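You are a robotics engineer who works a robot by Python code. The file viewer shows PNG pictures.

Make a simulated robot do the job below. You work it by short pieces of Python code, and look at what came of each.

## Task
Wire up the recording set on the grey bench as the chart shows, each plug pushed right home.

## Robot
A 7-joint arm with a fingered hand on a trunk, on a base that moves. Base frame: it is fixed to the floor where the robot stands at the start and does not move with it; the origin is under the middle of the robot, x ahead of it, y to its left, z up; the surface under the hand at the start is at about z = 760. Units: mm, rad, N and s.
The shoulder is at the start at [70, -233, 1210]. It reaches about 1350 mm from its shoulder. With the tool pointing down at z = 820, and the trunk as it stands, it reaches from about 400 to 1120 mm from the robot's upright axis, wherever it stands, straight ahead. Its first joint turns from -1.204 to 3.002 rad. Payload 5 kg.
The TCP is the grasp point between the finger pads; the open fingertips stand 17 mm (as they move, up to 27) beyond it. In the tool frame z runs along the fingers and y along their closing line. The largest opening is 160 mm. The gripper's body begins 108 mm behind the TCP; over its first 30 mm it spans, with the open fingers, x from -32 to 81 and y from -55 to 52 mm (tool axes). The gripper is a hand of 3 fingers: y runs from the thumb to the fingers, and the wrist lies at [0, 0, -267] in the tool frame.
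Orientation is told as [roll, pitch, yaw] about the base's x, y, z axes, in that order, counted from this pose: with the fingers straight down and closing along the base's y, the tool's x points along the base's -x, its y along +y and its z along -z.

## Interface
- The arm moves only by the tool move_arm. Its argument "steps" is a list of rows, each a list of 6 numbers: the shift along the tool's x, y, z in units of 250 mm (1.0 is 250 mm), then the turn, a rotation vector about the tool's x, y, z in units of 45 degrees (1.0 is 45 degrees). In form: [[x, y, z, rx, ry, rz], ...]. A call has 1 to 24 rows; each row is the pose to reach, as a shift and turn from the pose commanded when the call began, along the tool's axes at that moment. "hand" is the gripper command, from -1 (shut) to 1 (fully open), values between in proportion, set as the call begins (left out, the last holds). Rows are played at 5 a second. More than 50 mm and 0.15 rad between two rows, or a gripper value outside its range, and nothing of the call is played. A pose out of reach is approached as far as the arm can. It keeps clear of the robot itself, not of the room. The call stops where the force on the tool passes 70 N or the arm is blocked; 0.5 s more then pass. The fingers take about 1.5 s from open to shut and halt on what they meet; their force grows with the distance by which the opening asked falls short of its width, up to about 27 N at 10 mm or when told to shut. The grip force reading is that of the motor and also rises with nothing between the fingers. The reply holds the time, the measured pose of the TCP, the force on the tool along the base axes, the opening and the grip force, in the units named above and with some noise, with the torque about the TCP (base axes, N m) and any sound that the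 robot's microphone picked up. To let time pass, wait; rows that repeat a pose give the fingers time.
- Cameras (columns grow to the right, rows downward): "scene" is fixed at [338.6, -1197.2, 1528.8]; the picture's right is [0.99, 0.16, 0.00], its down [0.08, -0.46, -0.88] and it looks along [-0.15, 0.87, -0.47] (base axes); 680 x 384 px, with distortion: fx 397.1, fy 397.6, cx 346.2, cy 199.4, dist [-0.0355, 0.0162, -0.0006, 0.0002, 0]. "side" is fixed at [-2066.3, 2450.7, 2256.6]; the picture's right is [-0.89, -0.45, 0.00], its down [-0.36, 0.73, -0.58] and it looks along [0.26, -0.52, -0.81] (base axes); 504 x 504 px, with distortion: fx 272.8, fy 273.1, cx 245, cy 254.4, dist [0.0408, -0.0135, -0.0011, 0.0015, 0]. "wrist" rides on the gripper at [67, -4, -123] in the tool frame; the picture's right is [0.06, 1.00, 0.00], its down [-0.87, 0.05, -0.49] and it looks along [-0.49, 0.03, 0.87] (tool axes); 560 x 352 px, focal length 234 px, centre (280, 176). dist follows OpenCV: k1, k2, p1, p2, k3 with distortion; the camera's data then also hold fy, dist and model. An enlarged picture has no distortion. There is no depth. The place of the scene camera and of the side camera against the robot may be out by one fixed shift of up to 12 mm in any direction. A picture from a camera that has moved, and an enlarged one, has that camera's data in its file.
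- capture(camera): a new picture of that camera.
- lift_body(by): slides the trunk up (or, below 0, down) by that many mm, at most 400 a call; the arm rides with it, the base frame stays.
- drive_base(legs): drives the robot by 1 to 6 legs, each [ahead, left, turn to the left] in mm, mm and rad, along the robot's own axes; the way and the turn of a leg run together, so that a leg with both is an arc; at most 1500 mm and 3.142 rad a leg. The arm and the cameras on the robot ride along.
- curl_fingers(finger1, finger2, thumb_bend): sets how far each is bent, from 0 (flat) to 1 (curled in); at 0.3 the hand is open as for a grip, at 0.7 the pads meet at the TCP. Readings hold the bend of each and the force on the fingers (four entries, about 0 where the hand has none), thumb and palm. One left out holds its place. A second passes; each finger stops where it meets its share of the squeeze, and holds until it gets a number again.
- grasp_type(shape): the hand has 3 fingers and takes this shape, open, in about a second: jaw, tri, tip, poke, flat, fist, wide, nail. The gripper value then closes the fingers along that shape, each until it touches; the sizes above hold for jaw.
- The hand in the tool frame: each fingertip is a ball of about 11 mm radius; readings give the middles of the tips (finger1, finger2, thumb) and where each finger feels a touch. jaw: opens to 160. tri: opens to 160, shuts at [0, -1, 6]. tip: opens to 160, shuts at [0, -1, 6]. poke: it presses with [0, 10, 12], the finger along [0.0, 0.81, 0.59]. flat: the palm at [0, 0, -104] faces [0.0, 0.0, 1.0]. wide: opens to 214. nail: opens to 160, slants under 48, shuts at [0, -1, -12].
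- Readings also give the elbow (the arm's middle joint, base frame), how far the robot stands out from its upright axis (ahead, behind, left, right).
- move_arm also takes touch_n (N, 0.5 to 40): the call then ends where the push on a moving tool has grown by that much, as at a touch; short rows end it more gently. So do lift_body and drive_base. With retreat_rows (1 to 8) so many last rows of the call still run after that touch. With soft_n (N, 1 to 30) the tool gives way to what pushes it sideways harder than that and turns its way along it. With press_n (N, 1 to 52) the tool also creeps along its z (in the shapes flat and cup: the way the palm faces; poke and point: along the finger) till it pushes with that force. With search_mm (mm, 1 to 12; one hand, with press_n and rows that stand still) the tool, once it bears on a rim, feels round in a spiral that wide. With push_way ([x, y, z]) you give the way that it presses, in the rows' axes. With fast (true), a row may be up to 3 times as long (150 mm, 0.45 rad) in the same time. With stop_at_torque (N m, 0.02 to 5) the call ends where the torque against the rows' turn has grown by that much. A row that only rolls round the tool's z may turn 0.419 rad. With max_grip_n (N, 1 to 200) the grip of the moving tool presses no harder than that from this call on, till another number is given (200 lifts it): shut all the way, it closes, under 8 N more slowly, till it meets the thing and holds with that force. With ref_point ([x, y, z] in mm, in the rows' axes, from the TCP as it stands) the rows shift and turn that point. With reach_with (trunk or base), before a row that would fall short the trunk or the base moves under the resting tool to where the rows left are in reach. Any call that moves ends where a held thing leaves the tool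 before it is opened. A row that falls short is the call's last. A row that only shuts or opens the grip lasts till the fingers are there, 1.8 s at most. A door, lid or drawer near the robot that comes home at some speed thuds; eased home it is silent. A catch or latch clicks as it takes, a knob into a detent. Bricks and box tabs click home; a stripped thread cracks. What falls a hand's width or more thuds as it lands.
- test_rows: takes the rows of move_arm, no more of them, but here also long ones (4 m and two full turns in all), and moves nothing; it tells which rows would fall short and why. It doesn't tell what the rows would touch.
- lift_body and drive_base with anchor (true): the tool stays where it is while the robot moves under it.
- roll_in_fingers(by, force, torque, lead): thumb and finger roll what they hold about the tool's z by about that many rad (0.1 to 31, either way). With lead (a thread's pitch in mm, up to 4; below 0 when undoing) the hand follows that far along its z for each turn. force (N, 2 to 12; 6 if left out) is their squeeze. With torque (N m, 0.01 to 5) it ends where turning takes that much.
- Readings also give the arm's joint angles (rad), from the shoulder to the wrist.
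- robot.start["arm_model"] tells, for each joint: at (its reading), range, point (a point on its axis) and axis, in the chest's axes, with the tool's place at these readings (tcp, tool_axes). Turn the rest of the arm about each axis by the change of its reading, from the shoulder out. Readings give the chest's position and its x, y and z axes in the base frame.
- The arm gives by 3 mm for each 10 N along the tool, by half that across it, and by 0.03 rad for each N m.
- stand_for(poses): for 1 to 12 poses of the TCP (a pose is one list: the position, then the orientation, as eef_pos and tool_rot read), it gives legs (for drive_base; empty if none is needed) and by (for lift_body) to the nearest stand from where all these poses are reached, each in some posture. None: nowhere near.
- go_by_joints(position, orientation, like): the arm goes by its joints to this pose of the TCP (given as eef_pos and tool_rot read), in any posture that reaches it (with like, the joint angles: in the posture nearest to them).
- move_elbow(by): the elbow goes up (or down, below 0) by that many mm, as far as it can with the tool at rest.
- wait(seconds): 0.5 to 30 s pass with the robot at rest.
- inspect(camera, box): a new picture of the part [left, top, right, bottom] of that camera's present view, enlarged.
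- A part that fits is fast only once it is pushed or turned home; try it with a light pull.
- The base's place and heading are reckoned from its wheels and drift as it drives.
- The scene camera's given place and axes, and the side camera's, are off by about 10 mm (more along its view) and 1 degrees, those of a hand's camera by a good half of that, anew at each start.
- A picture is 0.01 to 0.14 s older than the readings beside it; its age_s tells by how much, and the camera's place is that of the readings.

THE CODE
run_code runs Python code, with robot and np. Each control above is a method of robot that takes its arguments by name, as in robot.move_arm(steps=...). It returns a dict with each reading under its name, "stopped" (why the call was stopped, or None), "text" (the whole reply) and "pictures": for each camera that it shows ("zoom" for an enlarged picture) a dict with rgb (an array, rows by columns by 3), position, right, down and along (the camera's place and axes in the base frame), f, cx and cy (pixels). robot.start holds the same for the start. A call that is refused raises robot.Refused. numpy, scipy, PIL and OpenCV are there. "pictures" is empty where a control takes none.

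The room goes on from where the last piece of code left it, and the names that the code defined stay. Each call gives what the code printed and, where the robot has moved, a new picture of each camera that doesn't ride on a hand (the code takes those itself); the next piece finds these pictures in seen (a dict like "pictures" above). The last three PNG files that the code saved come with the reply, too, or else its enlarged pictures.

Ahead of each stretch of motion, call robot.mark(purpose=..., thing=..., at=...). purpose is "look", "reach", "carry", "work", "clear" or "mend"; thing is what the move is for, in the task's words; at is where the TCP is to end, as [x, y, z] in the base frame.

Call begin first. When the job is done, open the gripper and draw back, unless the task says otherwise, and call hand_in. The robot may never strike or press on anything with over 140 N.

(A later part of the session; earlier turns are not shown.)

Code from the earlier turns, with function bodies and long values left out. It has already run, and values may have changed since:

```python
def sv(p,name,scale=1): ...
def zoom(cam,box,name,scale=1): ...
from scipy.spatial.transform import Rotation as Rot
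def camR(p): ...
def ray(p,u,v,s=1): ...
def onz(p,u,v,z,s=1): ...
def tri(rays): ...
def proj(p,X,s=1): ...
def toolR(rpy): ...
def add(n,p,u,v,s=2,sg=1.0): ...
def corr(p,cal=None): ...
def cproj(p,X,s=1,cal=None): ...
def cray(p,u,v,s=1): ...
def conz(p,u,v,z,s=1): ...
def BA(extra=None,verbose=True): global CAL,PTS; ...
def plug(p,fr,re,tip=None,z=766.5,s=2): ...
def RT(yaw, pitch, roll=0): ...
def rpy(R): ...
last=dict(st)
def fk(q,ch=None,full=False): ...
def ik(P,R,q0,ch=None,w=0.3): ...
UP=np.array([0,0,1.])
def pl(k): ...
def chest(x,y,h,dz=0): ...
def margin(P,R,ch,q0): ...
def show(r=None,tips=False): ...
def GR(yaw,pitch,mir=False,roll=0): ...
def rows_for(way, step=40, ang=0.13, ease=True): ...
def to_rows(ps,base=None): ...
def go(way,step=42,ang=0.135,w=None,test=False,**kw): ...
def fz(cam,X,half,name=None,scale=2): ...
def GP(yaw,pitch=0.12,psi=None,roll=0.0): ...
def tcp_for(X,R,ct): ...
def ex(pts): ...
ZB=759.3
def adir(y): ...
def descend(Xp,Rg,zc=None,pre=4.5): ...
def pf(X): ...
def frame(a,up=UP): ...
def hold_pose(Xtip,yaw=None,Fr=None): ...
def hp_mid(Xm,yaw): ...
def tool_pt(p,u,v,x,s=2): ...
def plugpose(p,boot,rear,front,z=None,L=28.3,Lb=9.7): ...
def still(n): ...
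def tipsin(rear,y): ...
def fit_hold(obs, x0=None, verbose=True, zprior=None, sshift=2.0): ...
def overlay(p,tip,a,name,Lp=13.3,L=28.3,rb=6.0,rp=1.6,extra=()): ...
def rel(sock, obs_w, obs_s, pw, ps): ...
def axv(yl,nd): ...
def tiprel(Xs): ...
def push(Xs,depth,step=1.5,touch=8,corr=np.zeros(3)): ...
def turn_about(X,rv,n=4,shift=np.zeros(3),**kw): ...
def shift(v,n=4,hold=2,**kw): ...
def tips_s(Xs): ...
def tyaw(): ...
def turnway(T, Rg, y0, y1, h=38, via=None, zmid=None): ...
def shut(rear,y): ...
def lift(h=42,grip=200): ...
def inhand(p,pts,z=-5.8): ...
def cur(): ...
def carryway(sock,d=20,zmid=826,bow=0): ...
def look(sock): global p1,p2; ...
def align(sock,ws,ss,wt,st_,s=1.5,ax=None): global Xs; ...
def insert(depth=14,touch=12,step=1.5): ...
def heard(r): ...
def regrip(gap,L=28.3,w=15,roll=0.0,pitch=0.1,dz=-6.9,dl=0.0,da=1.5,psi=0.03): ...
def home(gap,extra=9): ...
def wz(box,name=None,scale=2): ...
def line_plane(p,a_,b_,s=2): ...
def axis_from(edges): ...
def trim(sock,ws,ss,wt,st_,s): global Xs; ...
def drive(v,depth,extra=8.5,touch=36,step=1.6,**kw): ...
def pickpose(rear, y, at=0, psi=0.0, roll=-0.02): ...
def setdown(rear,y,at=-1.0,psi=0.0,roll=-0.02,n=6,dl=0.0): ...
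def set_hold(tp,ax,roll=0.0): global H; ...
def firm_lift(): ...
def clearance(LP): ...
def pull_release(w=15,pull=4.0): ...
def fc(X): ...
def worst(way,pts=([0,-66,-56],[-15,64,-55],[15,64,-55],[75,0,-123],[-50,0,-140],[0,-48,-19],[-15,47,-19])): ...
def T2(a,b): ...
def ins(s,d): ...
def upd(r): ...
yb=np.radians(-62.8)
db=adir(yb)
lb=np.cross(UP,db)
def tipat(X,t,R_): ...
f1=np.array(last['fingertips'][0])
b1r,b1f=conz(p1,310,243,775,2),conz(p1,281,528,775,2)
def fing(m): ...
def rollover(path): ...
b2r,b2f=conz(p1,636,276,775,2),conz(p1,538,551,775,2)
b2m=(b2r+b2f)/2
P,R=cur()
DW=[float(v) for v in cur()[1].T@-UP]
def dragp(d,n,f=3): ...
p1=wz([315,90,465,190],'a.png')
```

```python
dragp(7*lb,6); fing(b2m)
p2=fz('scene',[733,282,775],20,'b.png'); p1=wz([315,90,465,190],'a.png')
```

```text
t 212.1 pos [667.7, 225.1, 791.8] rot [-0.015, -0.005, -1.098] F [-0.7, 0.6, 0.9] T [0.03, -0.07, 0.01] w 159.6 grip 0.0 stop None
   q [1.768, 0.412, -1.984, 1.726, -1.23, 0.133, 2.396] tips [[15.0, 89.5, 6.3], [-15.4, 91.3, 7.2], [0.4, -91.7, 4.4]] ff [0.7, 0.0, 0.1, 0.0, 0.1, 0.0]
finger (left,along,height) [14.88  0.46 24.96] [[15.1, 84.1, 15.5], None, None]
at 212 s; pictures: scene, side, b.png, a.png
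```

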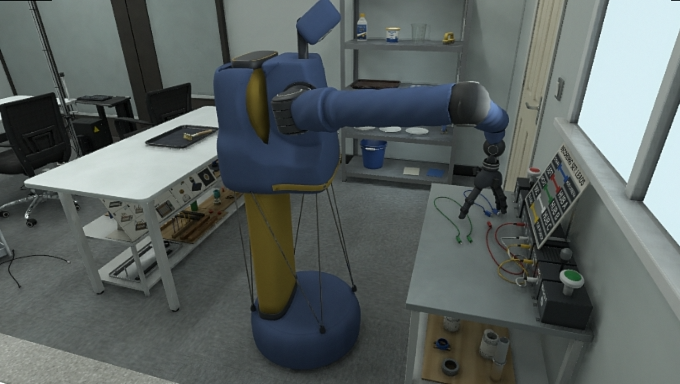

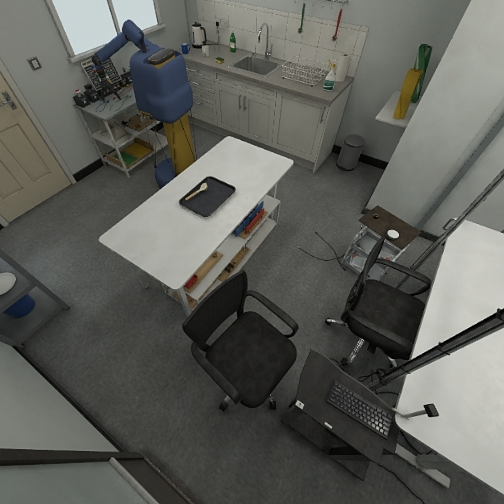

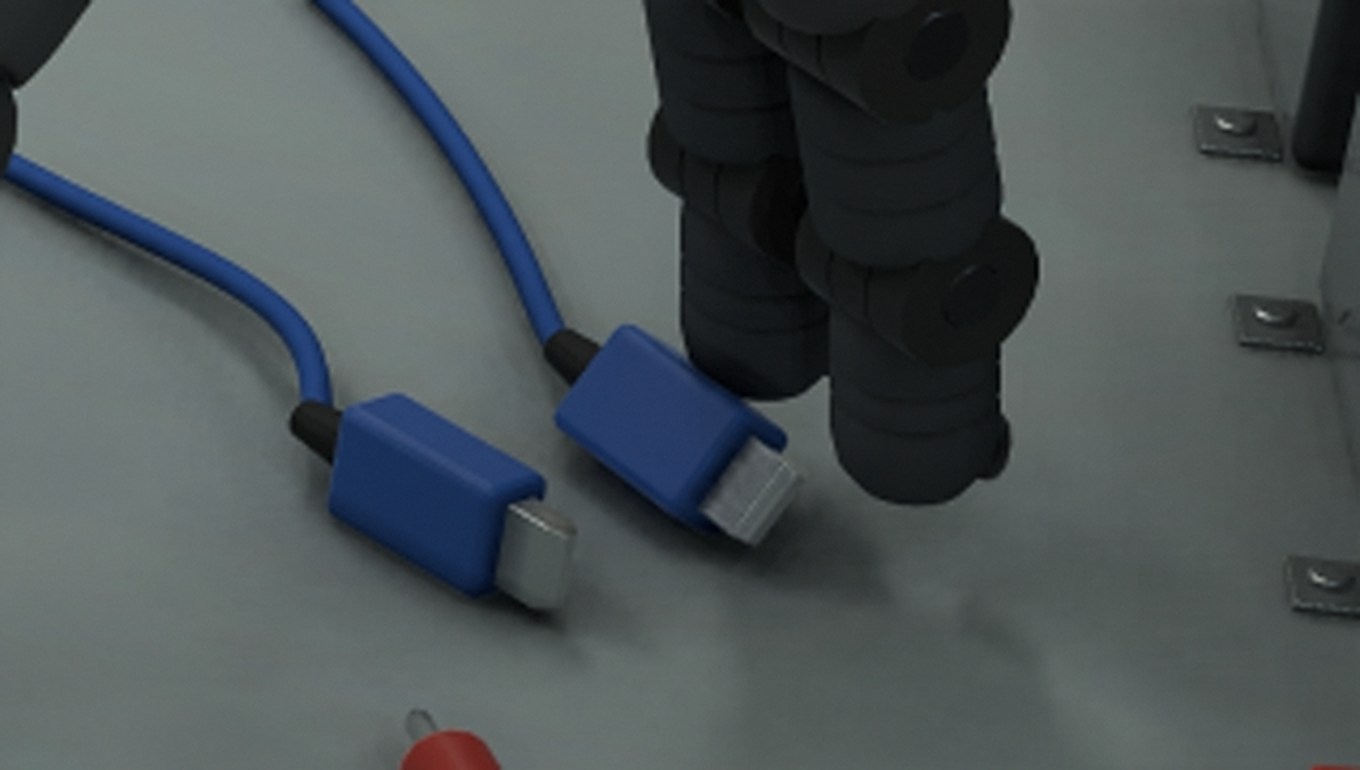

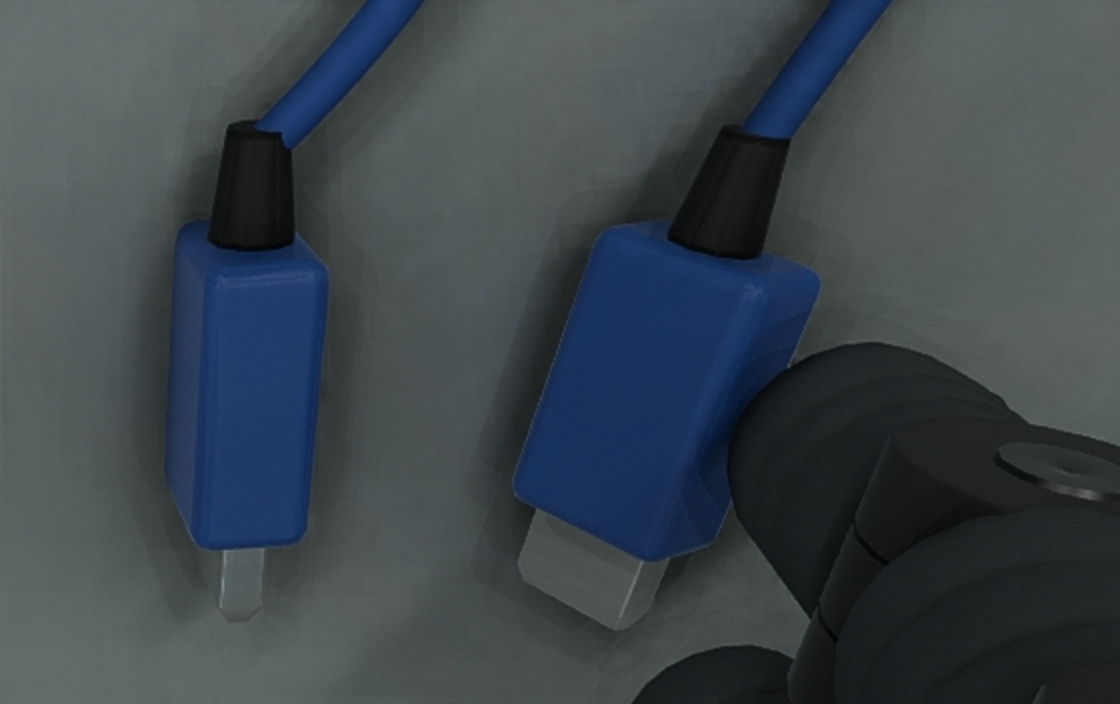

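```python
A_=tri([cray(p1,514,492,2),cray(p2,680,515,2)])[0]; B_=tri([cray(p1,655,560,2),cray(p2,748,408,2)])[0]; d=B_-A_; print('lean',np.degrees(np.arctan2(d@lb,d[2])),np.linalg.norm(d))
dragp(4*lb+[0,0,-2.0],6); fing(b2m)
p2=fz('scene',[733,282,775],20,'b.png'); p1=wz([315,90,465,190],'a.png')
```

```text
lean 28.698878530788832 16.31211740282643
t 213.8 pos [671.8, 228.9, 789.2] rot [-0.015, -0.005, -1.098] F [-0.3, 0.4, 0.8] T [0.08, -0.09, 0.01] w 159.6 grip 0.1 stop None
   q [1.763, 0.407, -1.984, 1.716, -1.227, 0.129, 2.393] tips [[15.2, 89.9, 6.1], [-15.4, 91.3, 7.2], [0.4, -91.7, 4.4]] ff [1.2, 0.0, 0.0, 0.1, 0.0, 0.0]
finger (left,along,height) [20.14 -0.39 21.96] [[15.2, 83.8, 11.8], None, None]
at 214 s; pictures: scene, side, b.png, a.png
```

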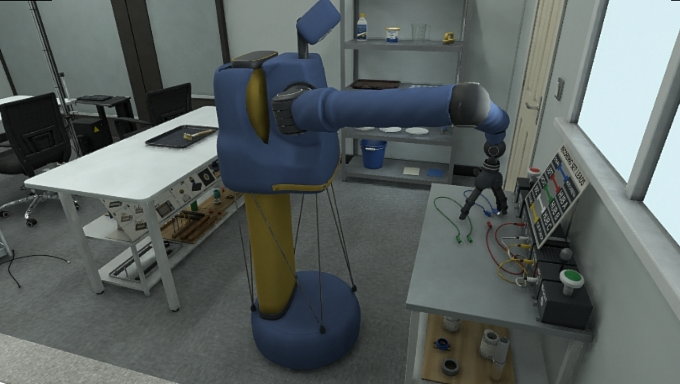

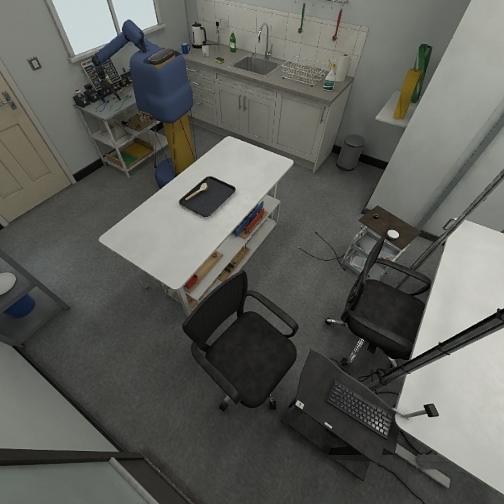

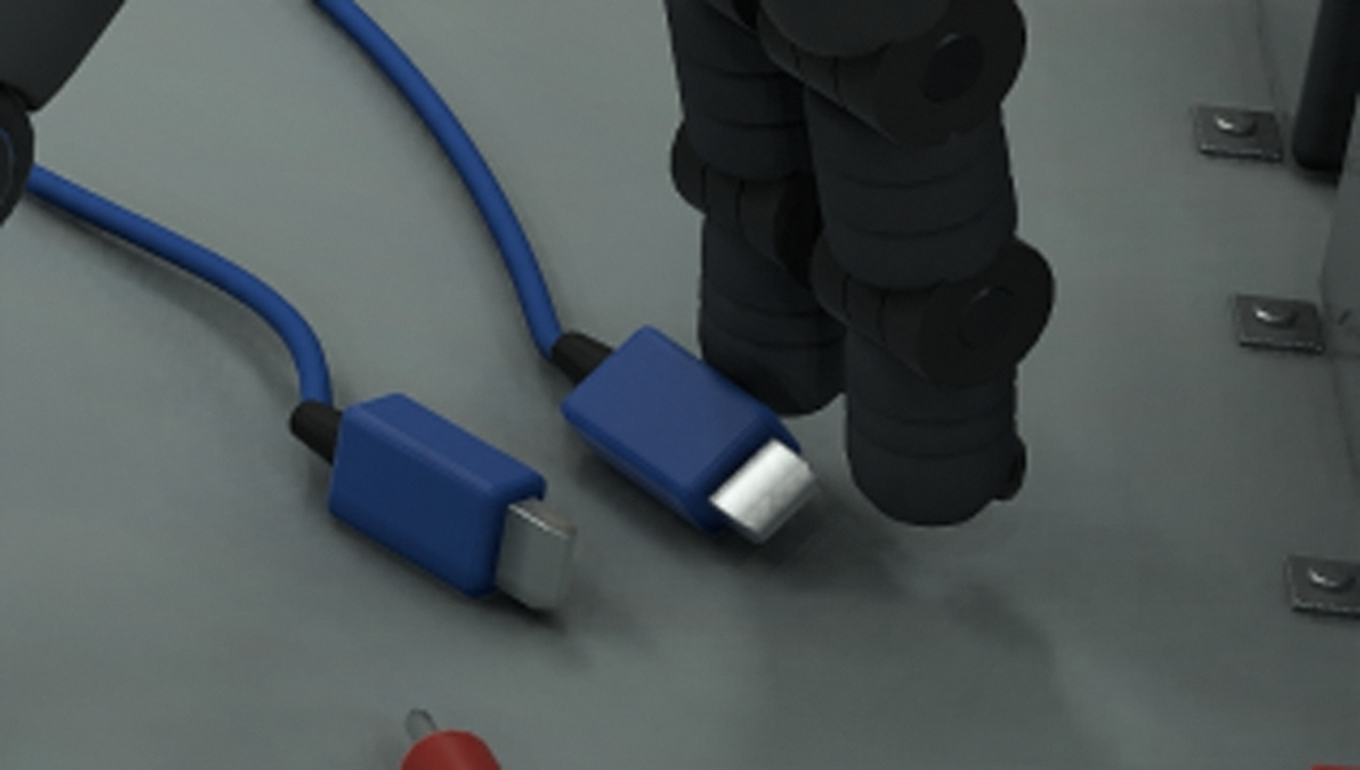

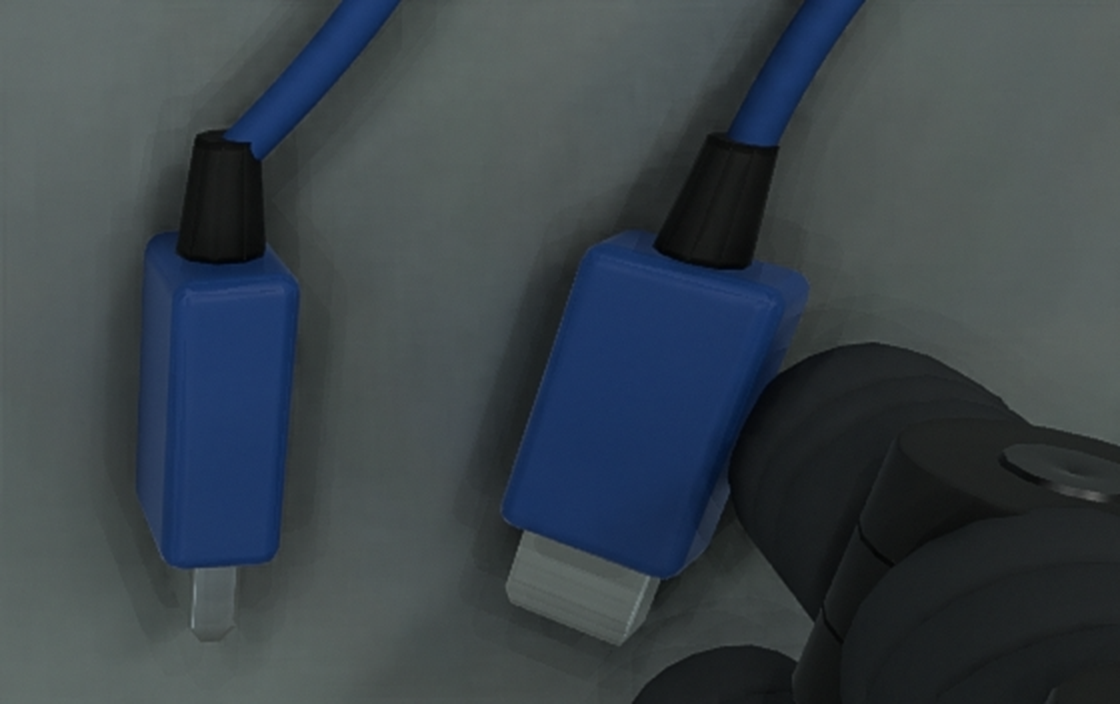

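```python
A_=tri([cray(p1,505,518,2),cray(p2,693,497,2)])[0]; B_=tri([cray(p1,676,574,2),cray(p2,772,413,2)])[0]; d=B_-A_; print('lean',np.degrees(np.arctan2(d@lb,d[2])),np.linalg.norm(d),(A_-b2m)@lb,A_[2]-ZB,(B_-b2m)@lb,B_[2]-ZB)
dragp(4.5*lb+[0,0,-1.5],6); fing(b2m)
p2=fz('scene',[733,282,775],20,'b.png'); p1=wz([315,90,465,190],'a.png')
```

```text
lean 46.952836596001504 15.410816813096332 -1.624250510076669 9.039453104420431 9.628628202996262 19.55026331438262
t 215.9 pos [675.3, 230.7, 783.8] rot [-0.02, -0.003, -1.098] F [-1.3, 0.0, 0.0] T [0.02, -0.01, -0.01] w 159.7 grip 0.1 stop None
   q [1.754, 0.398, -1.986, 1.696, -1.227, 0.133, 2.382] tips [[15.1, 91.3, 7.5], [-15.4, 91.3, 7.2], [0.4, -91.7, 4.4]] ff [0.0, 0.0, 0.0, 0.0, 0.0, 0.0]
finger (left,along,height) [25.67  0.26 14.75] None
at 216 s; pictures: scene, side, b.png, a.png
```

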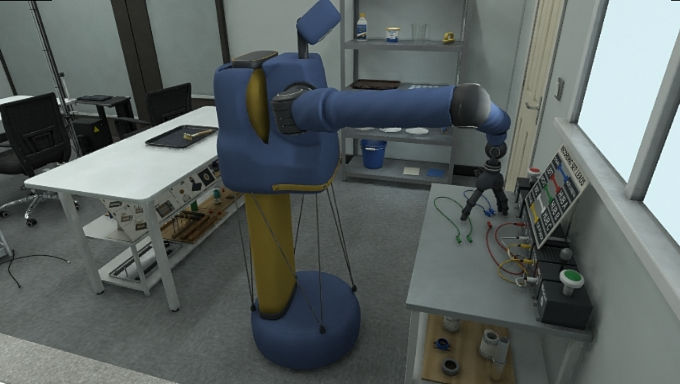

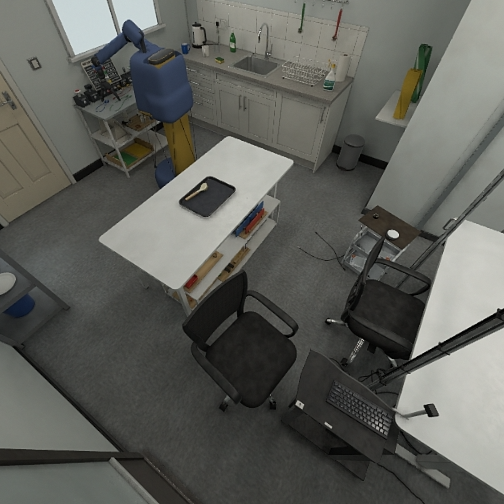

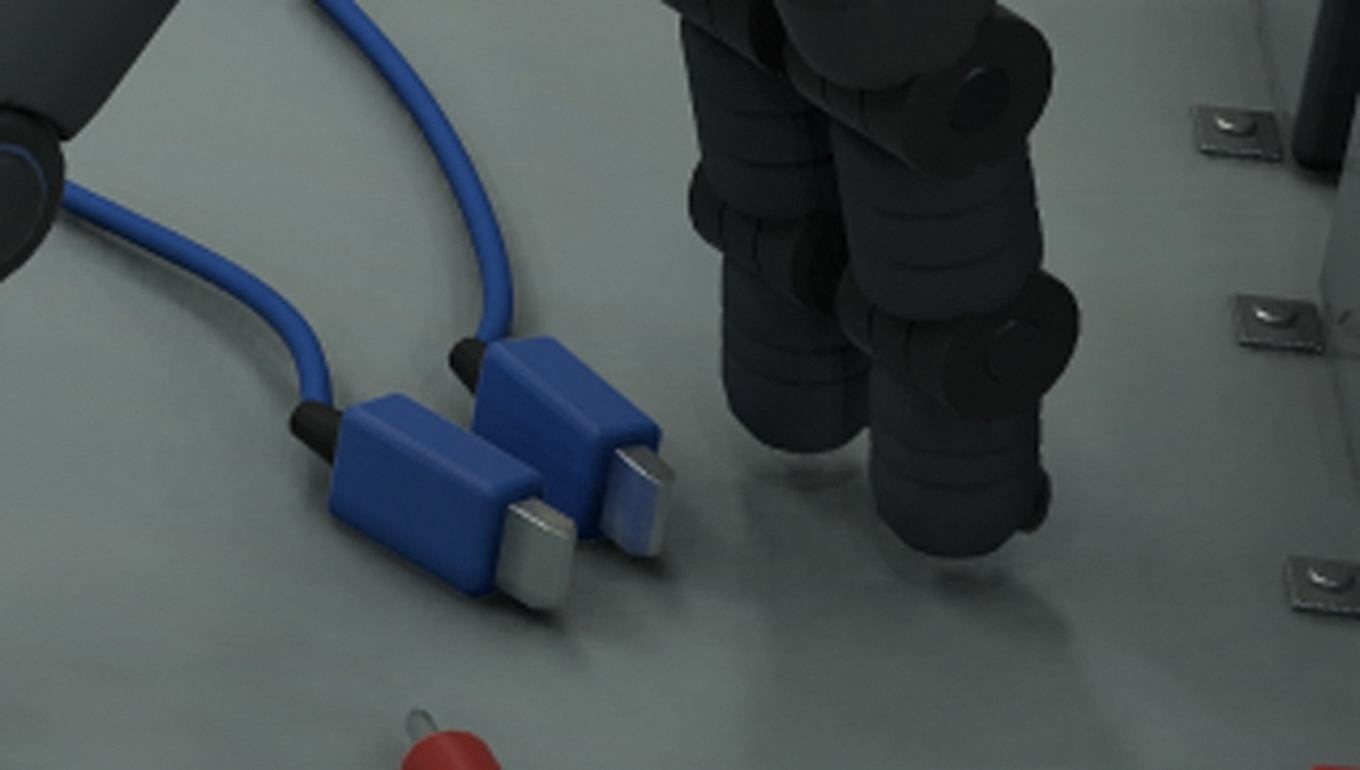

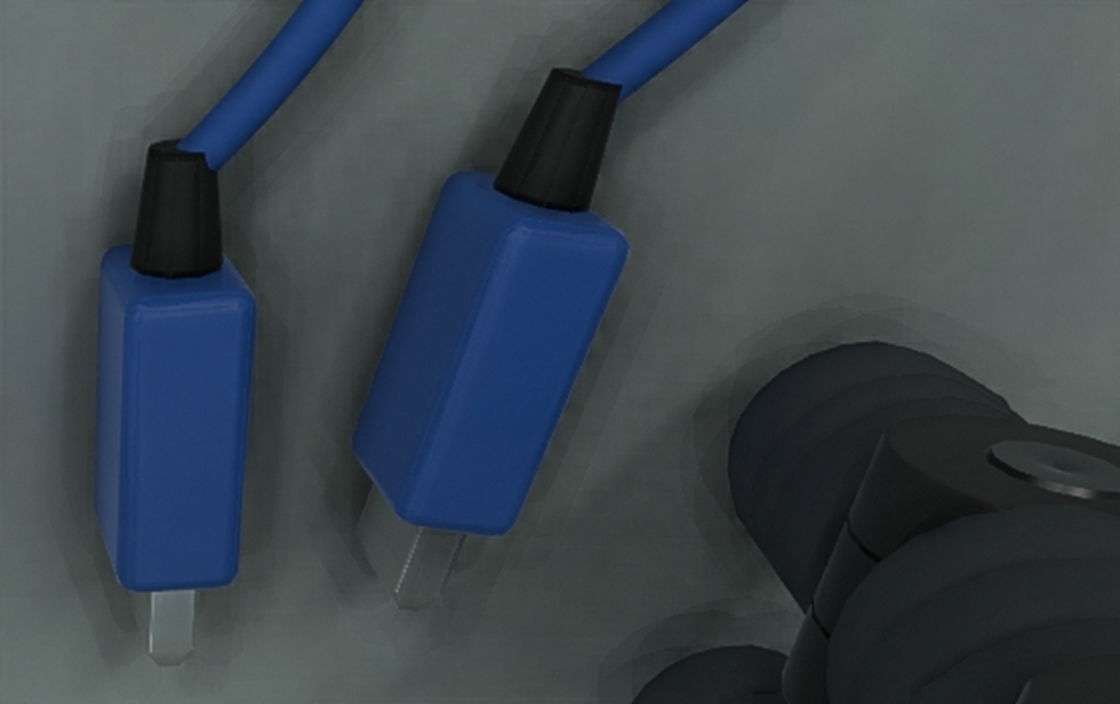

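```python
b2r,b2f=conz(p1,571,232,775.5,2),conz(p1,455,528,775.5,2); b1r,b1f=conz(p1,190,301,775.5,2),conz(p1,176,588,775.5,2)
b1m=(b1r+b1f)/2; b2m=(b2r+b2f)/2; b1m[2]=b2m[2]=ZB
yaw_=lambda a,b: np.degrees(np.arctan2(*(b-a)[1::-1]))
print(b1m,yaw_(b1r,b1f),b2m,yaw_(b2r,b2f),(b2m-b1m)@lb,(b2m-b1m)@db)
gap=(b2m-b1m)@lb; P,R=cur(); f1=np.array(last['fingertips'][0]); fing(b1m)
o=b1m-2.0*db
way=[tipat(o+(gap+24)*lb+[0,0,28],f1,R),tipat(o+(gap+6)*lb+[0,0,33],f1,R),tipat(o+(gap/2+1)*lb+[0,0,29],f1,R)]
ps=rows_for(way,step=12)+[tipat(o+u*lb+[0,0,h],f1,R) for u,h in [(gap/2,25),(gap/2-2.5,22.5),(gap/2-6,18.5),(gap/2-10,14.5),(-2,12.8),(-7,12.8),(-12,12.8),(-17,12.8)]]
r=upd(robot.move_arm(steps=to_rows(ps),touch_n=8)); show(); fing(b1m)
p2=fz('scene',[680,255,775],24,'b.png'); p1=wz([315,90,465,190],'a.png')
```

```text
[696.82 259.79 759.3 ] -54.98325006632302 [716.72 278.76 759.3 ] -67.66333422290579 26.366228023775463 -7.785103115827915
finger (left,along,height) [59.18 -3.18 14.75] None
t 219.8 pos [628.1, 206.5, 786.2] rot [0.006, 0.0, -1.096] F [-0.2, -0.3, -0.8] T [0.02, -0.03, -0.03] w 159.2 grip 0.1 stop stopped in row 11: the force on the tool changed by as much as was asked; the commanded pose now lies on the row's line, as far along as the tool got
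   q [1.765, 0.487, -1.977, 1.857, -1.218, 0.066, 2.447] tips [[15.4, 83.5, 7.1], [-14.9, 90.1, 7.2], [0.4, -91.7, 4.4]] ff [0.0, 0.1, 0.0, 0.0, 0.0, 0.0]
finger (left,along,height) [-2.24 -3.93 21.01] None
at 220 s; pictures: scene, side, b.png, a.png
```

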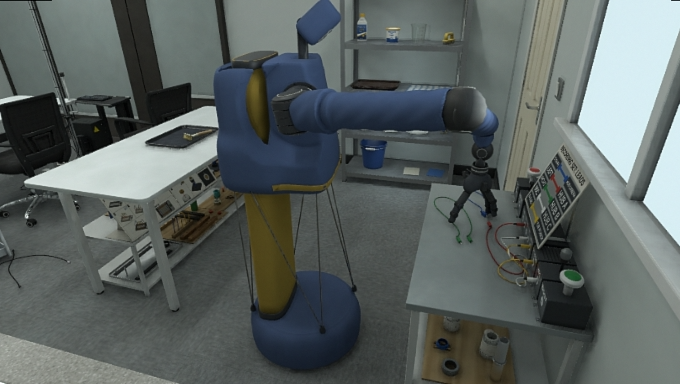

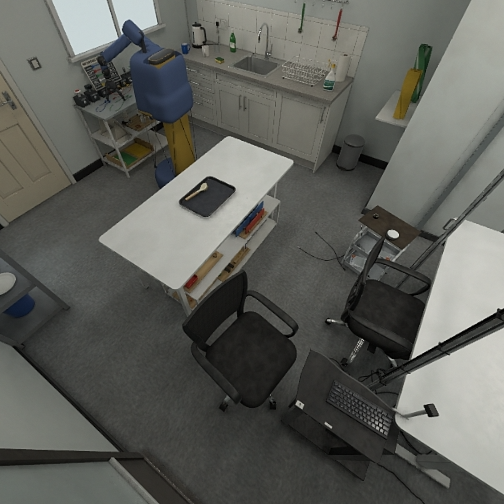

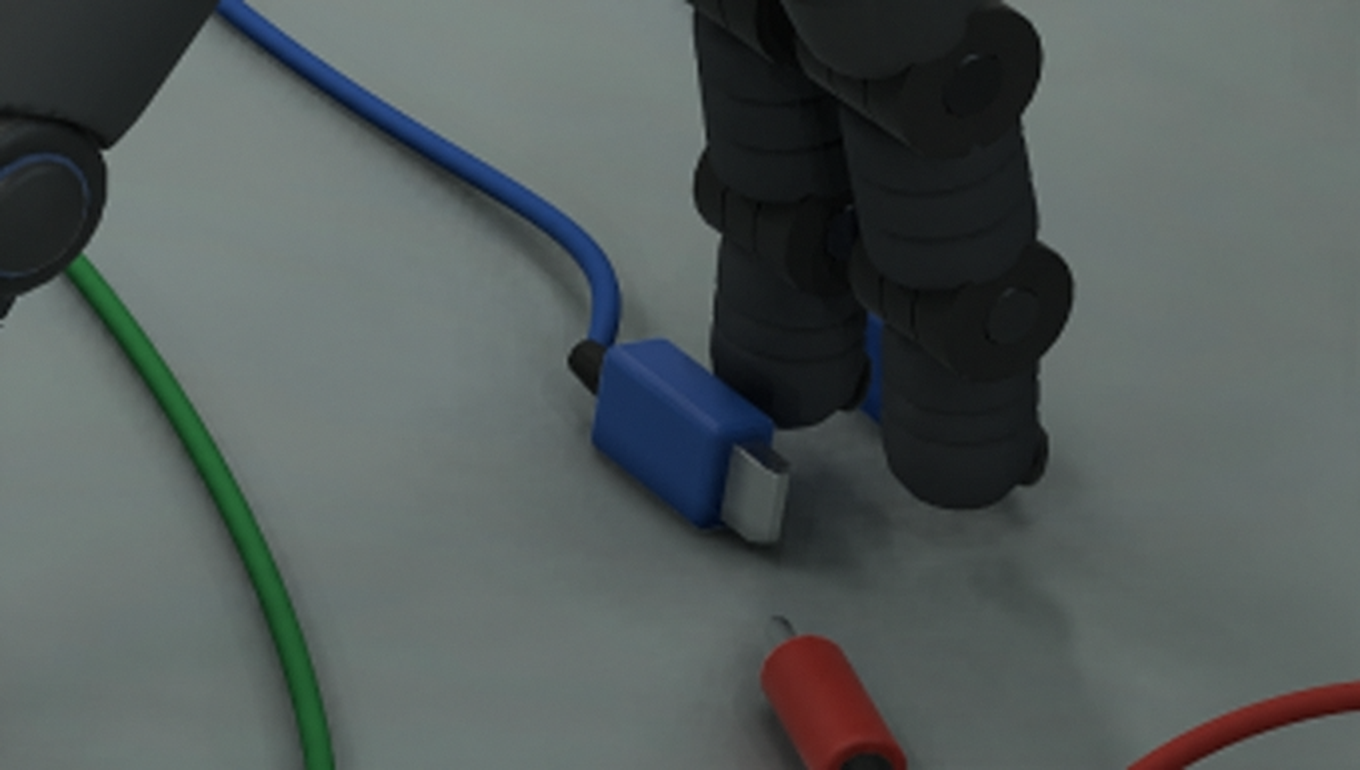

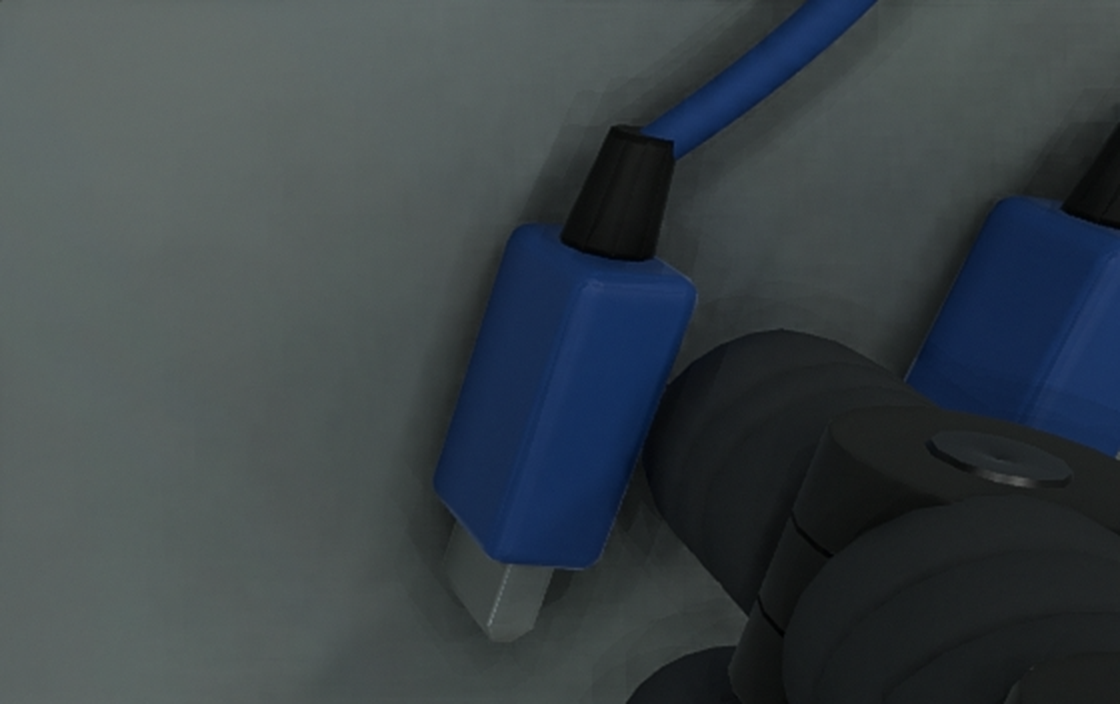

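```python
b1r,b1f=conz(p1,641,284,775.5,2),conz(p1,547,566,775.5,2); b1m=(b1r+b1f)/2; b1m[2]=ZB
print(b1m,yaw_(b1r,b1f),(b2m-b1m)@lb); fing(b1m); f1=np.array(last['fingertips'][0]); P,R=cur()
Rw2=GP(yb,0,psi=0,roll=-0.01); o=b1m-2.5*db
ps=[tipat(o+u*lb+[0,0,h],f1,Rw2) for u,h in [(15,20),(14,16.5),(12.5,13.5),(9,12.8),(4,12.8),(0,12.8),(-3,12.8)]]
r=upd(robot.move_arm(steps=to_rows(ps),touch_n=8)); show(); fing(b1m)
p2=fz('scene',[670,250,775],24,'b.png'); p1=wz([315,90,465,190],'a.png')
```

```text
[681.17 254.66 759.3 ] -62.98732416863212 42.62822703026021
finger (left,along,height) [14.02 -1.34 21.01] None
t 221.7 pos [613.0, 197.3, 779.2] rot [-0.017, 0.001, -1.097] F [-0.1, -0.3, 0.5] T [0.0, 0.0, 0.0] w 159.6 grip 0.0 stop None
   q [1.756, 0.496, -1.977, 1.88, -1.23, 0.066, 2.457] tips [[14.9, 90.8, 5.6], [-14.9, 90.1, 7.2], [0.4, -91.7, 4.4]] ff [0.0, 0.1, 0.1, 0.0, 0.0, 0.0]
finger (left,along,height) [ 3.96 -0.25 12.77] None
at 222 s; pictures: scene, side, b.png, a.png
```

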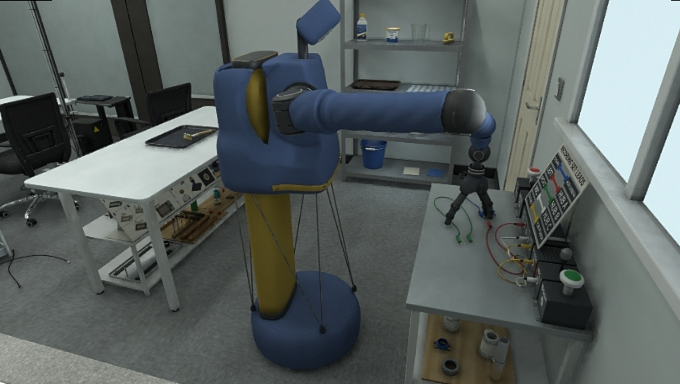

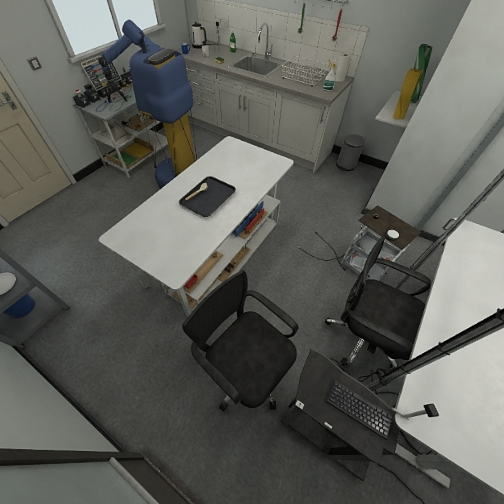

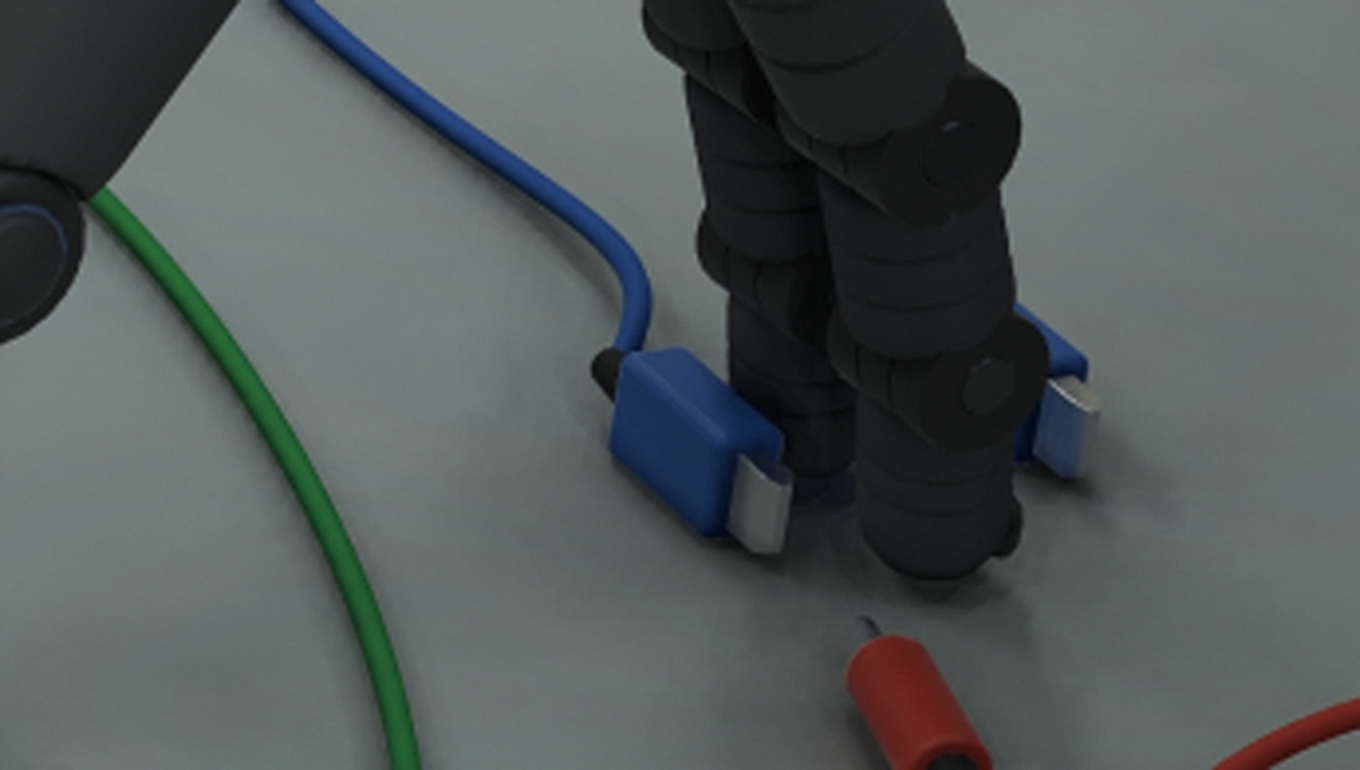

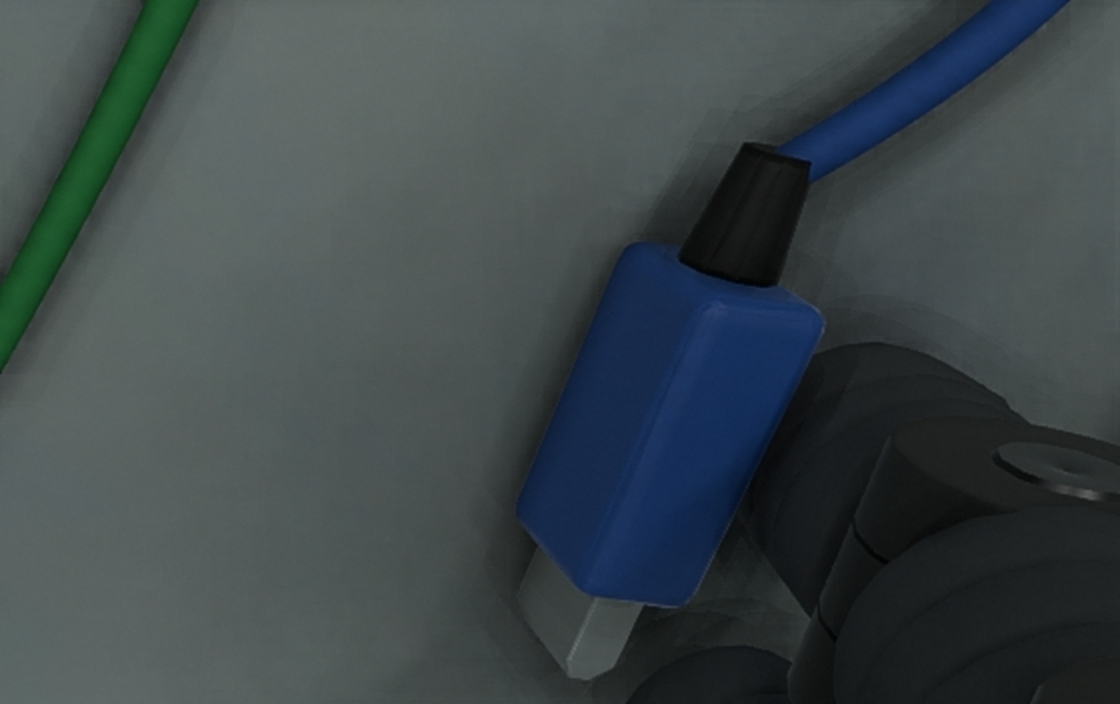

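```python
b1r,b1f=conz(p1,765,311,775.5,2),conz(p1,637,602,775.5,2); b1m=(b1r+b1f)/2; b1m[2]=ZB; print(b1m,yaw_(b1r,b1f),(b2m-b1m)@lb); fing(b1m)
PA,RA=cur()
def arc(th,a=20.3,d=12.0):
    t=np.radians(th); return (PA+((a*np.cos(t)-d*np.sin(t))-a)*lb+[0,0,a*np.sin(t)+d*np.cos(t)-d],RA)
r=upd(robot.move_arm(steps=to_rows([arc(t) for t in (6,13,21,30,40,50)]),touch_n=8)); show(); fing(b1m)
p2=fz('scene',[670,250,775],24,'b.png'); p1=wz([315,90,465,190],'a.png')
```

```text
[669.37 249.56 759.3 ] -66.55580247019682 55.464477449459004
finger (left,along,height) [16.79  0.61 12.77] None
t 223.3 pos [597.8, 191.5, 791.6] rot [-0.017, 0.001, -1.097] F [0.5, 0.3, 0.4] T [-0.01, -0.02, 0.06] w 159.6 grip 0.1 stop None
   q [1.78, 0.517, -1.981, 1.929, -1.234, 0.072, 2.484] tips [[14.9, 90.8, 5.6], [-14.9, 90.1, 7.2], [0.4, -91.7, 4.4]] ff [0.1, 0.0, 0.1, 0.0, 0.0, 0.0]
finger (left,along,height) [ 0.86 -0.32 25.03] None
at 223 s; pictures: scene, side, b.png, a.png
```

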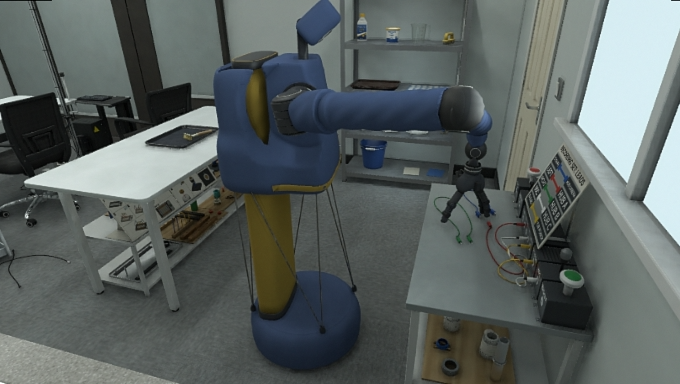

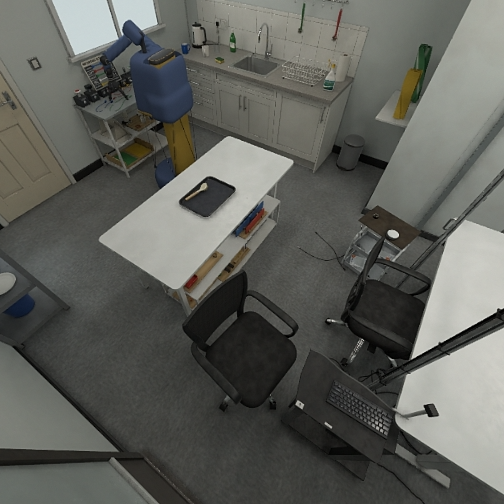

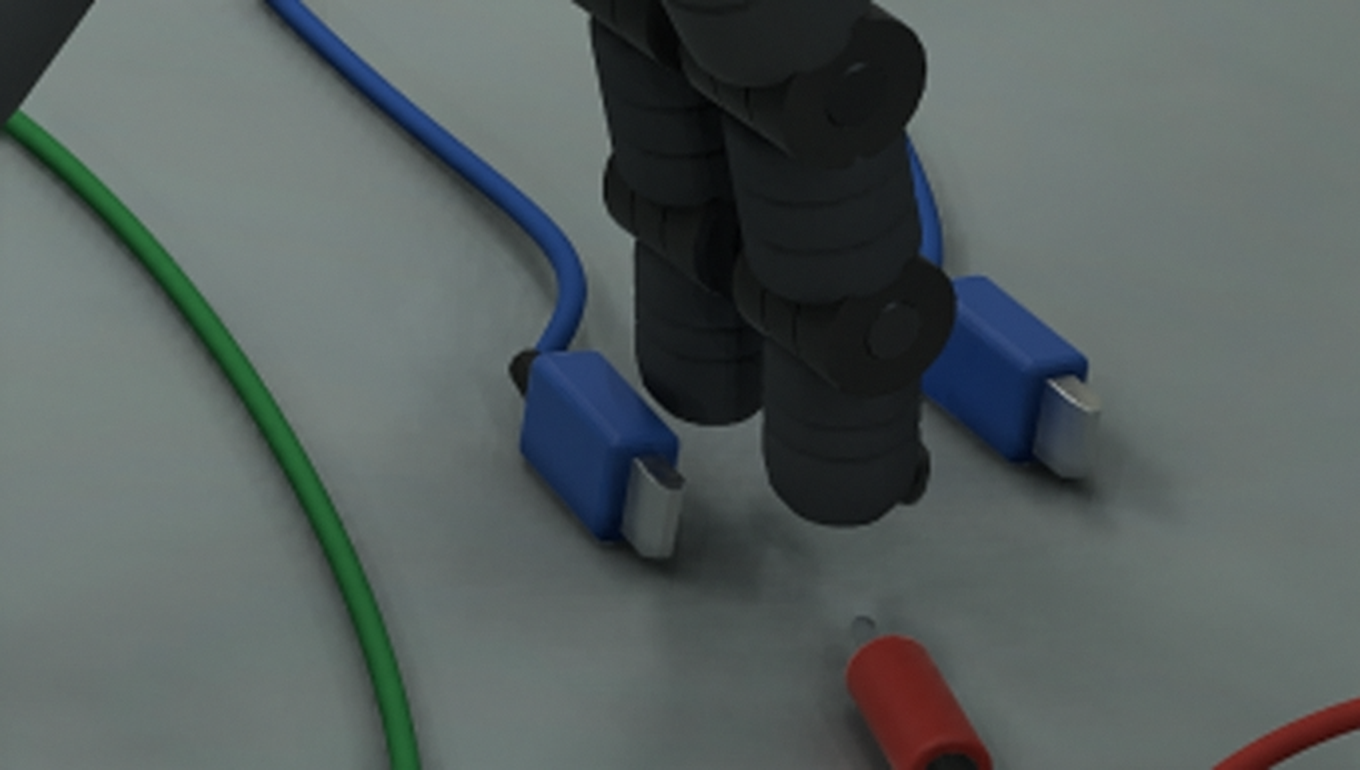

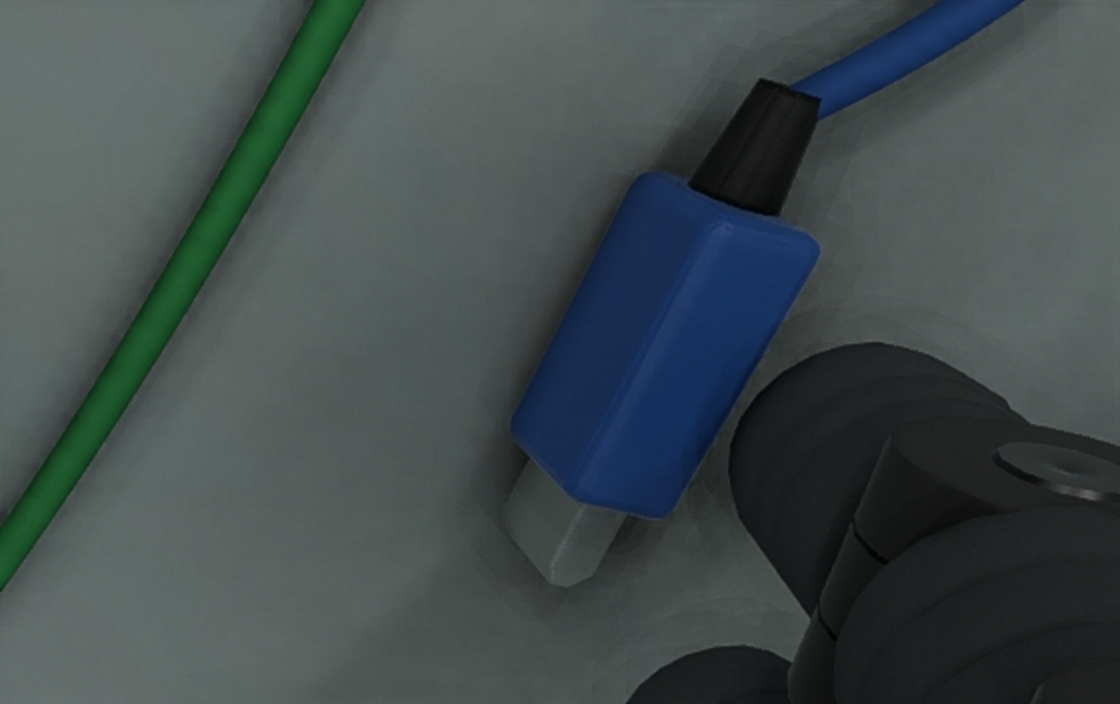

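```python
robot.mark(purpose='mend',thing='tip the blue plug flat',at=list(b2m+[0,0,33]))
upd(robot.grasp_type(shape='jaw')); show()
yb=np.radians(-67.7); db=adir(yb); lb=np.cross(UP,db)
Rj=GP(yb,0,psi=0,roll=0.15); fm=np.array([0,11,6.])
P,R=cur(); Tj=tipat(b2m+0.7*lb+[0,0,35],fm,Rj)[0]; print(P,Tj)
from scipy.spatial.transform import Slerp
sl=Slerp([0,1],Rot.from_matrix([R,Rj]))
ps=[(P+(Tj-P)*s+[0,0,h],sl(s).as_matrix()) for s,h in [(0.03,12),(0.12,20),(0.26,22),(0.42,22),(0.58,20),(0.73,17),(0.86,12),(0.95,6),(1,0)]]
upd(robot.move_arm(steps=to_rows(ps),hand=-1,max_grip_n=5)); show()
p2=fz('scene',[712,275,785],22,'b.png'); p1=wz([200,100,370,230],'a.png')
```

```text
t 224.2 pos [598.1, 191.3, 791.3] rot [-0.017, 0.001, -1.097] F [0.3, 0.0, 0.5] T [-0.03, 0.01, -0.05] w 159.6 grip 0.1 stop None
   q [1.78, 0.517, -1.981, 1.929, -1.234, 0.073, 2.482] tips [[14.9, 90.8, 5.6], [-14.9, 90.1, 7.2], [0.4, -91.7, 4.4]] ff [0.1, 0.1, 0.1, 0.1, 0.0, 0.1]
[596.38 195.35 791.03] [706.47 274.56 798.59]
t 226.5 pos [708.7, 269.3, 798.3] rot [0.149, -0.003, -1.178] F [0.1, -0.5, 0.3] T [-0.03, 0.02, 0.02] w 108.5 grip 0.1 stop None
   q [1.754, 0.396, -1.948, 1.723, -1.157, -0.005, 2.499] tips [[15.0, 61.8, 6.1], [-15.1, 63.4, 6.2], [-0.3, -69.0, 5.7]] ff [0.0, 0.1, 0.0, 0.0, 0.4, 0.0]
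at 227 s; pictures: scene, side, b.png, a.png
```

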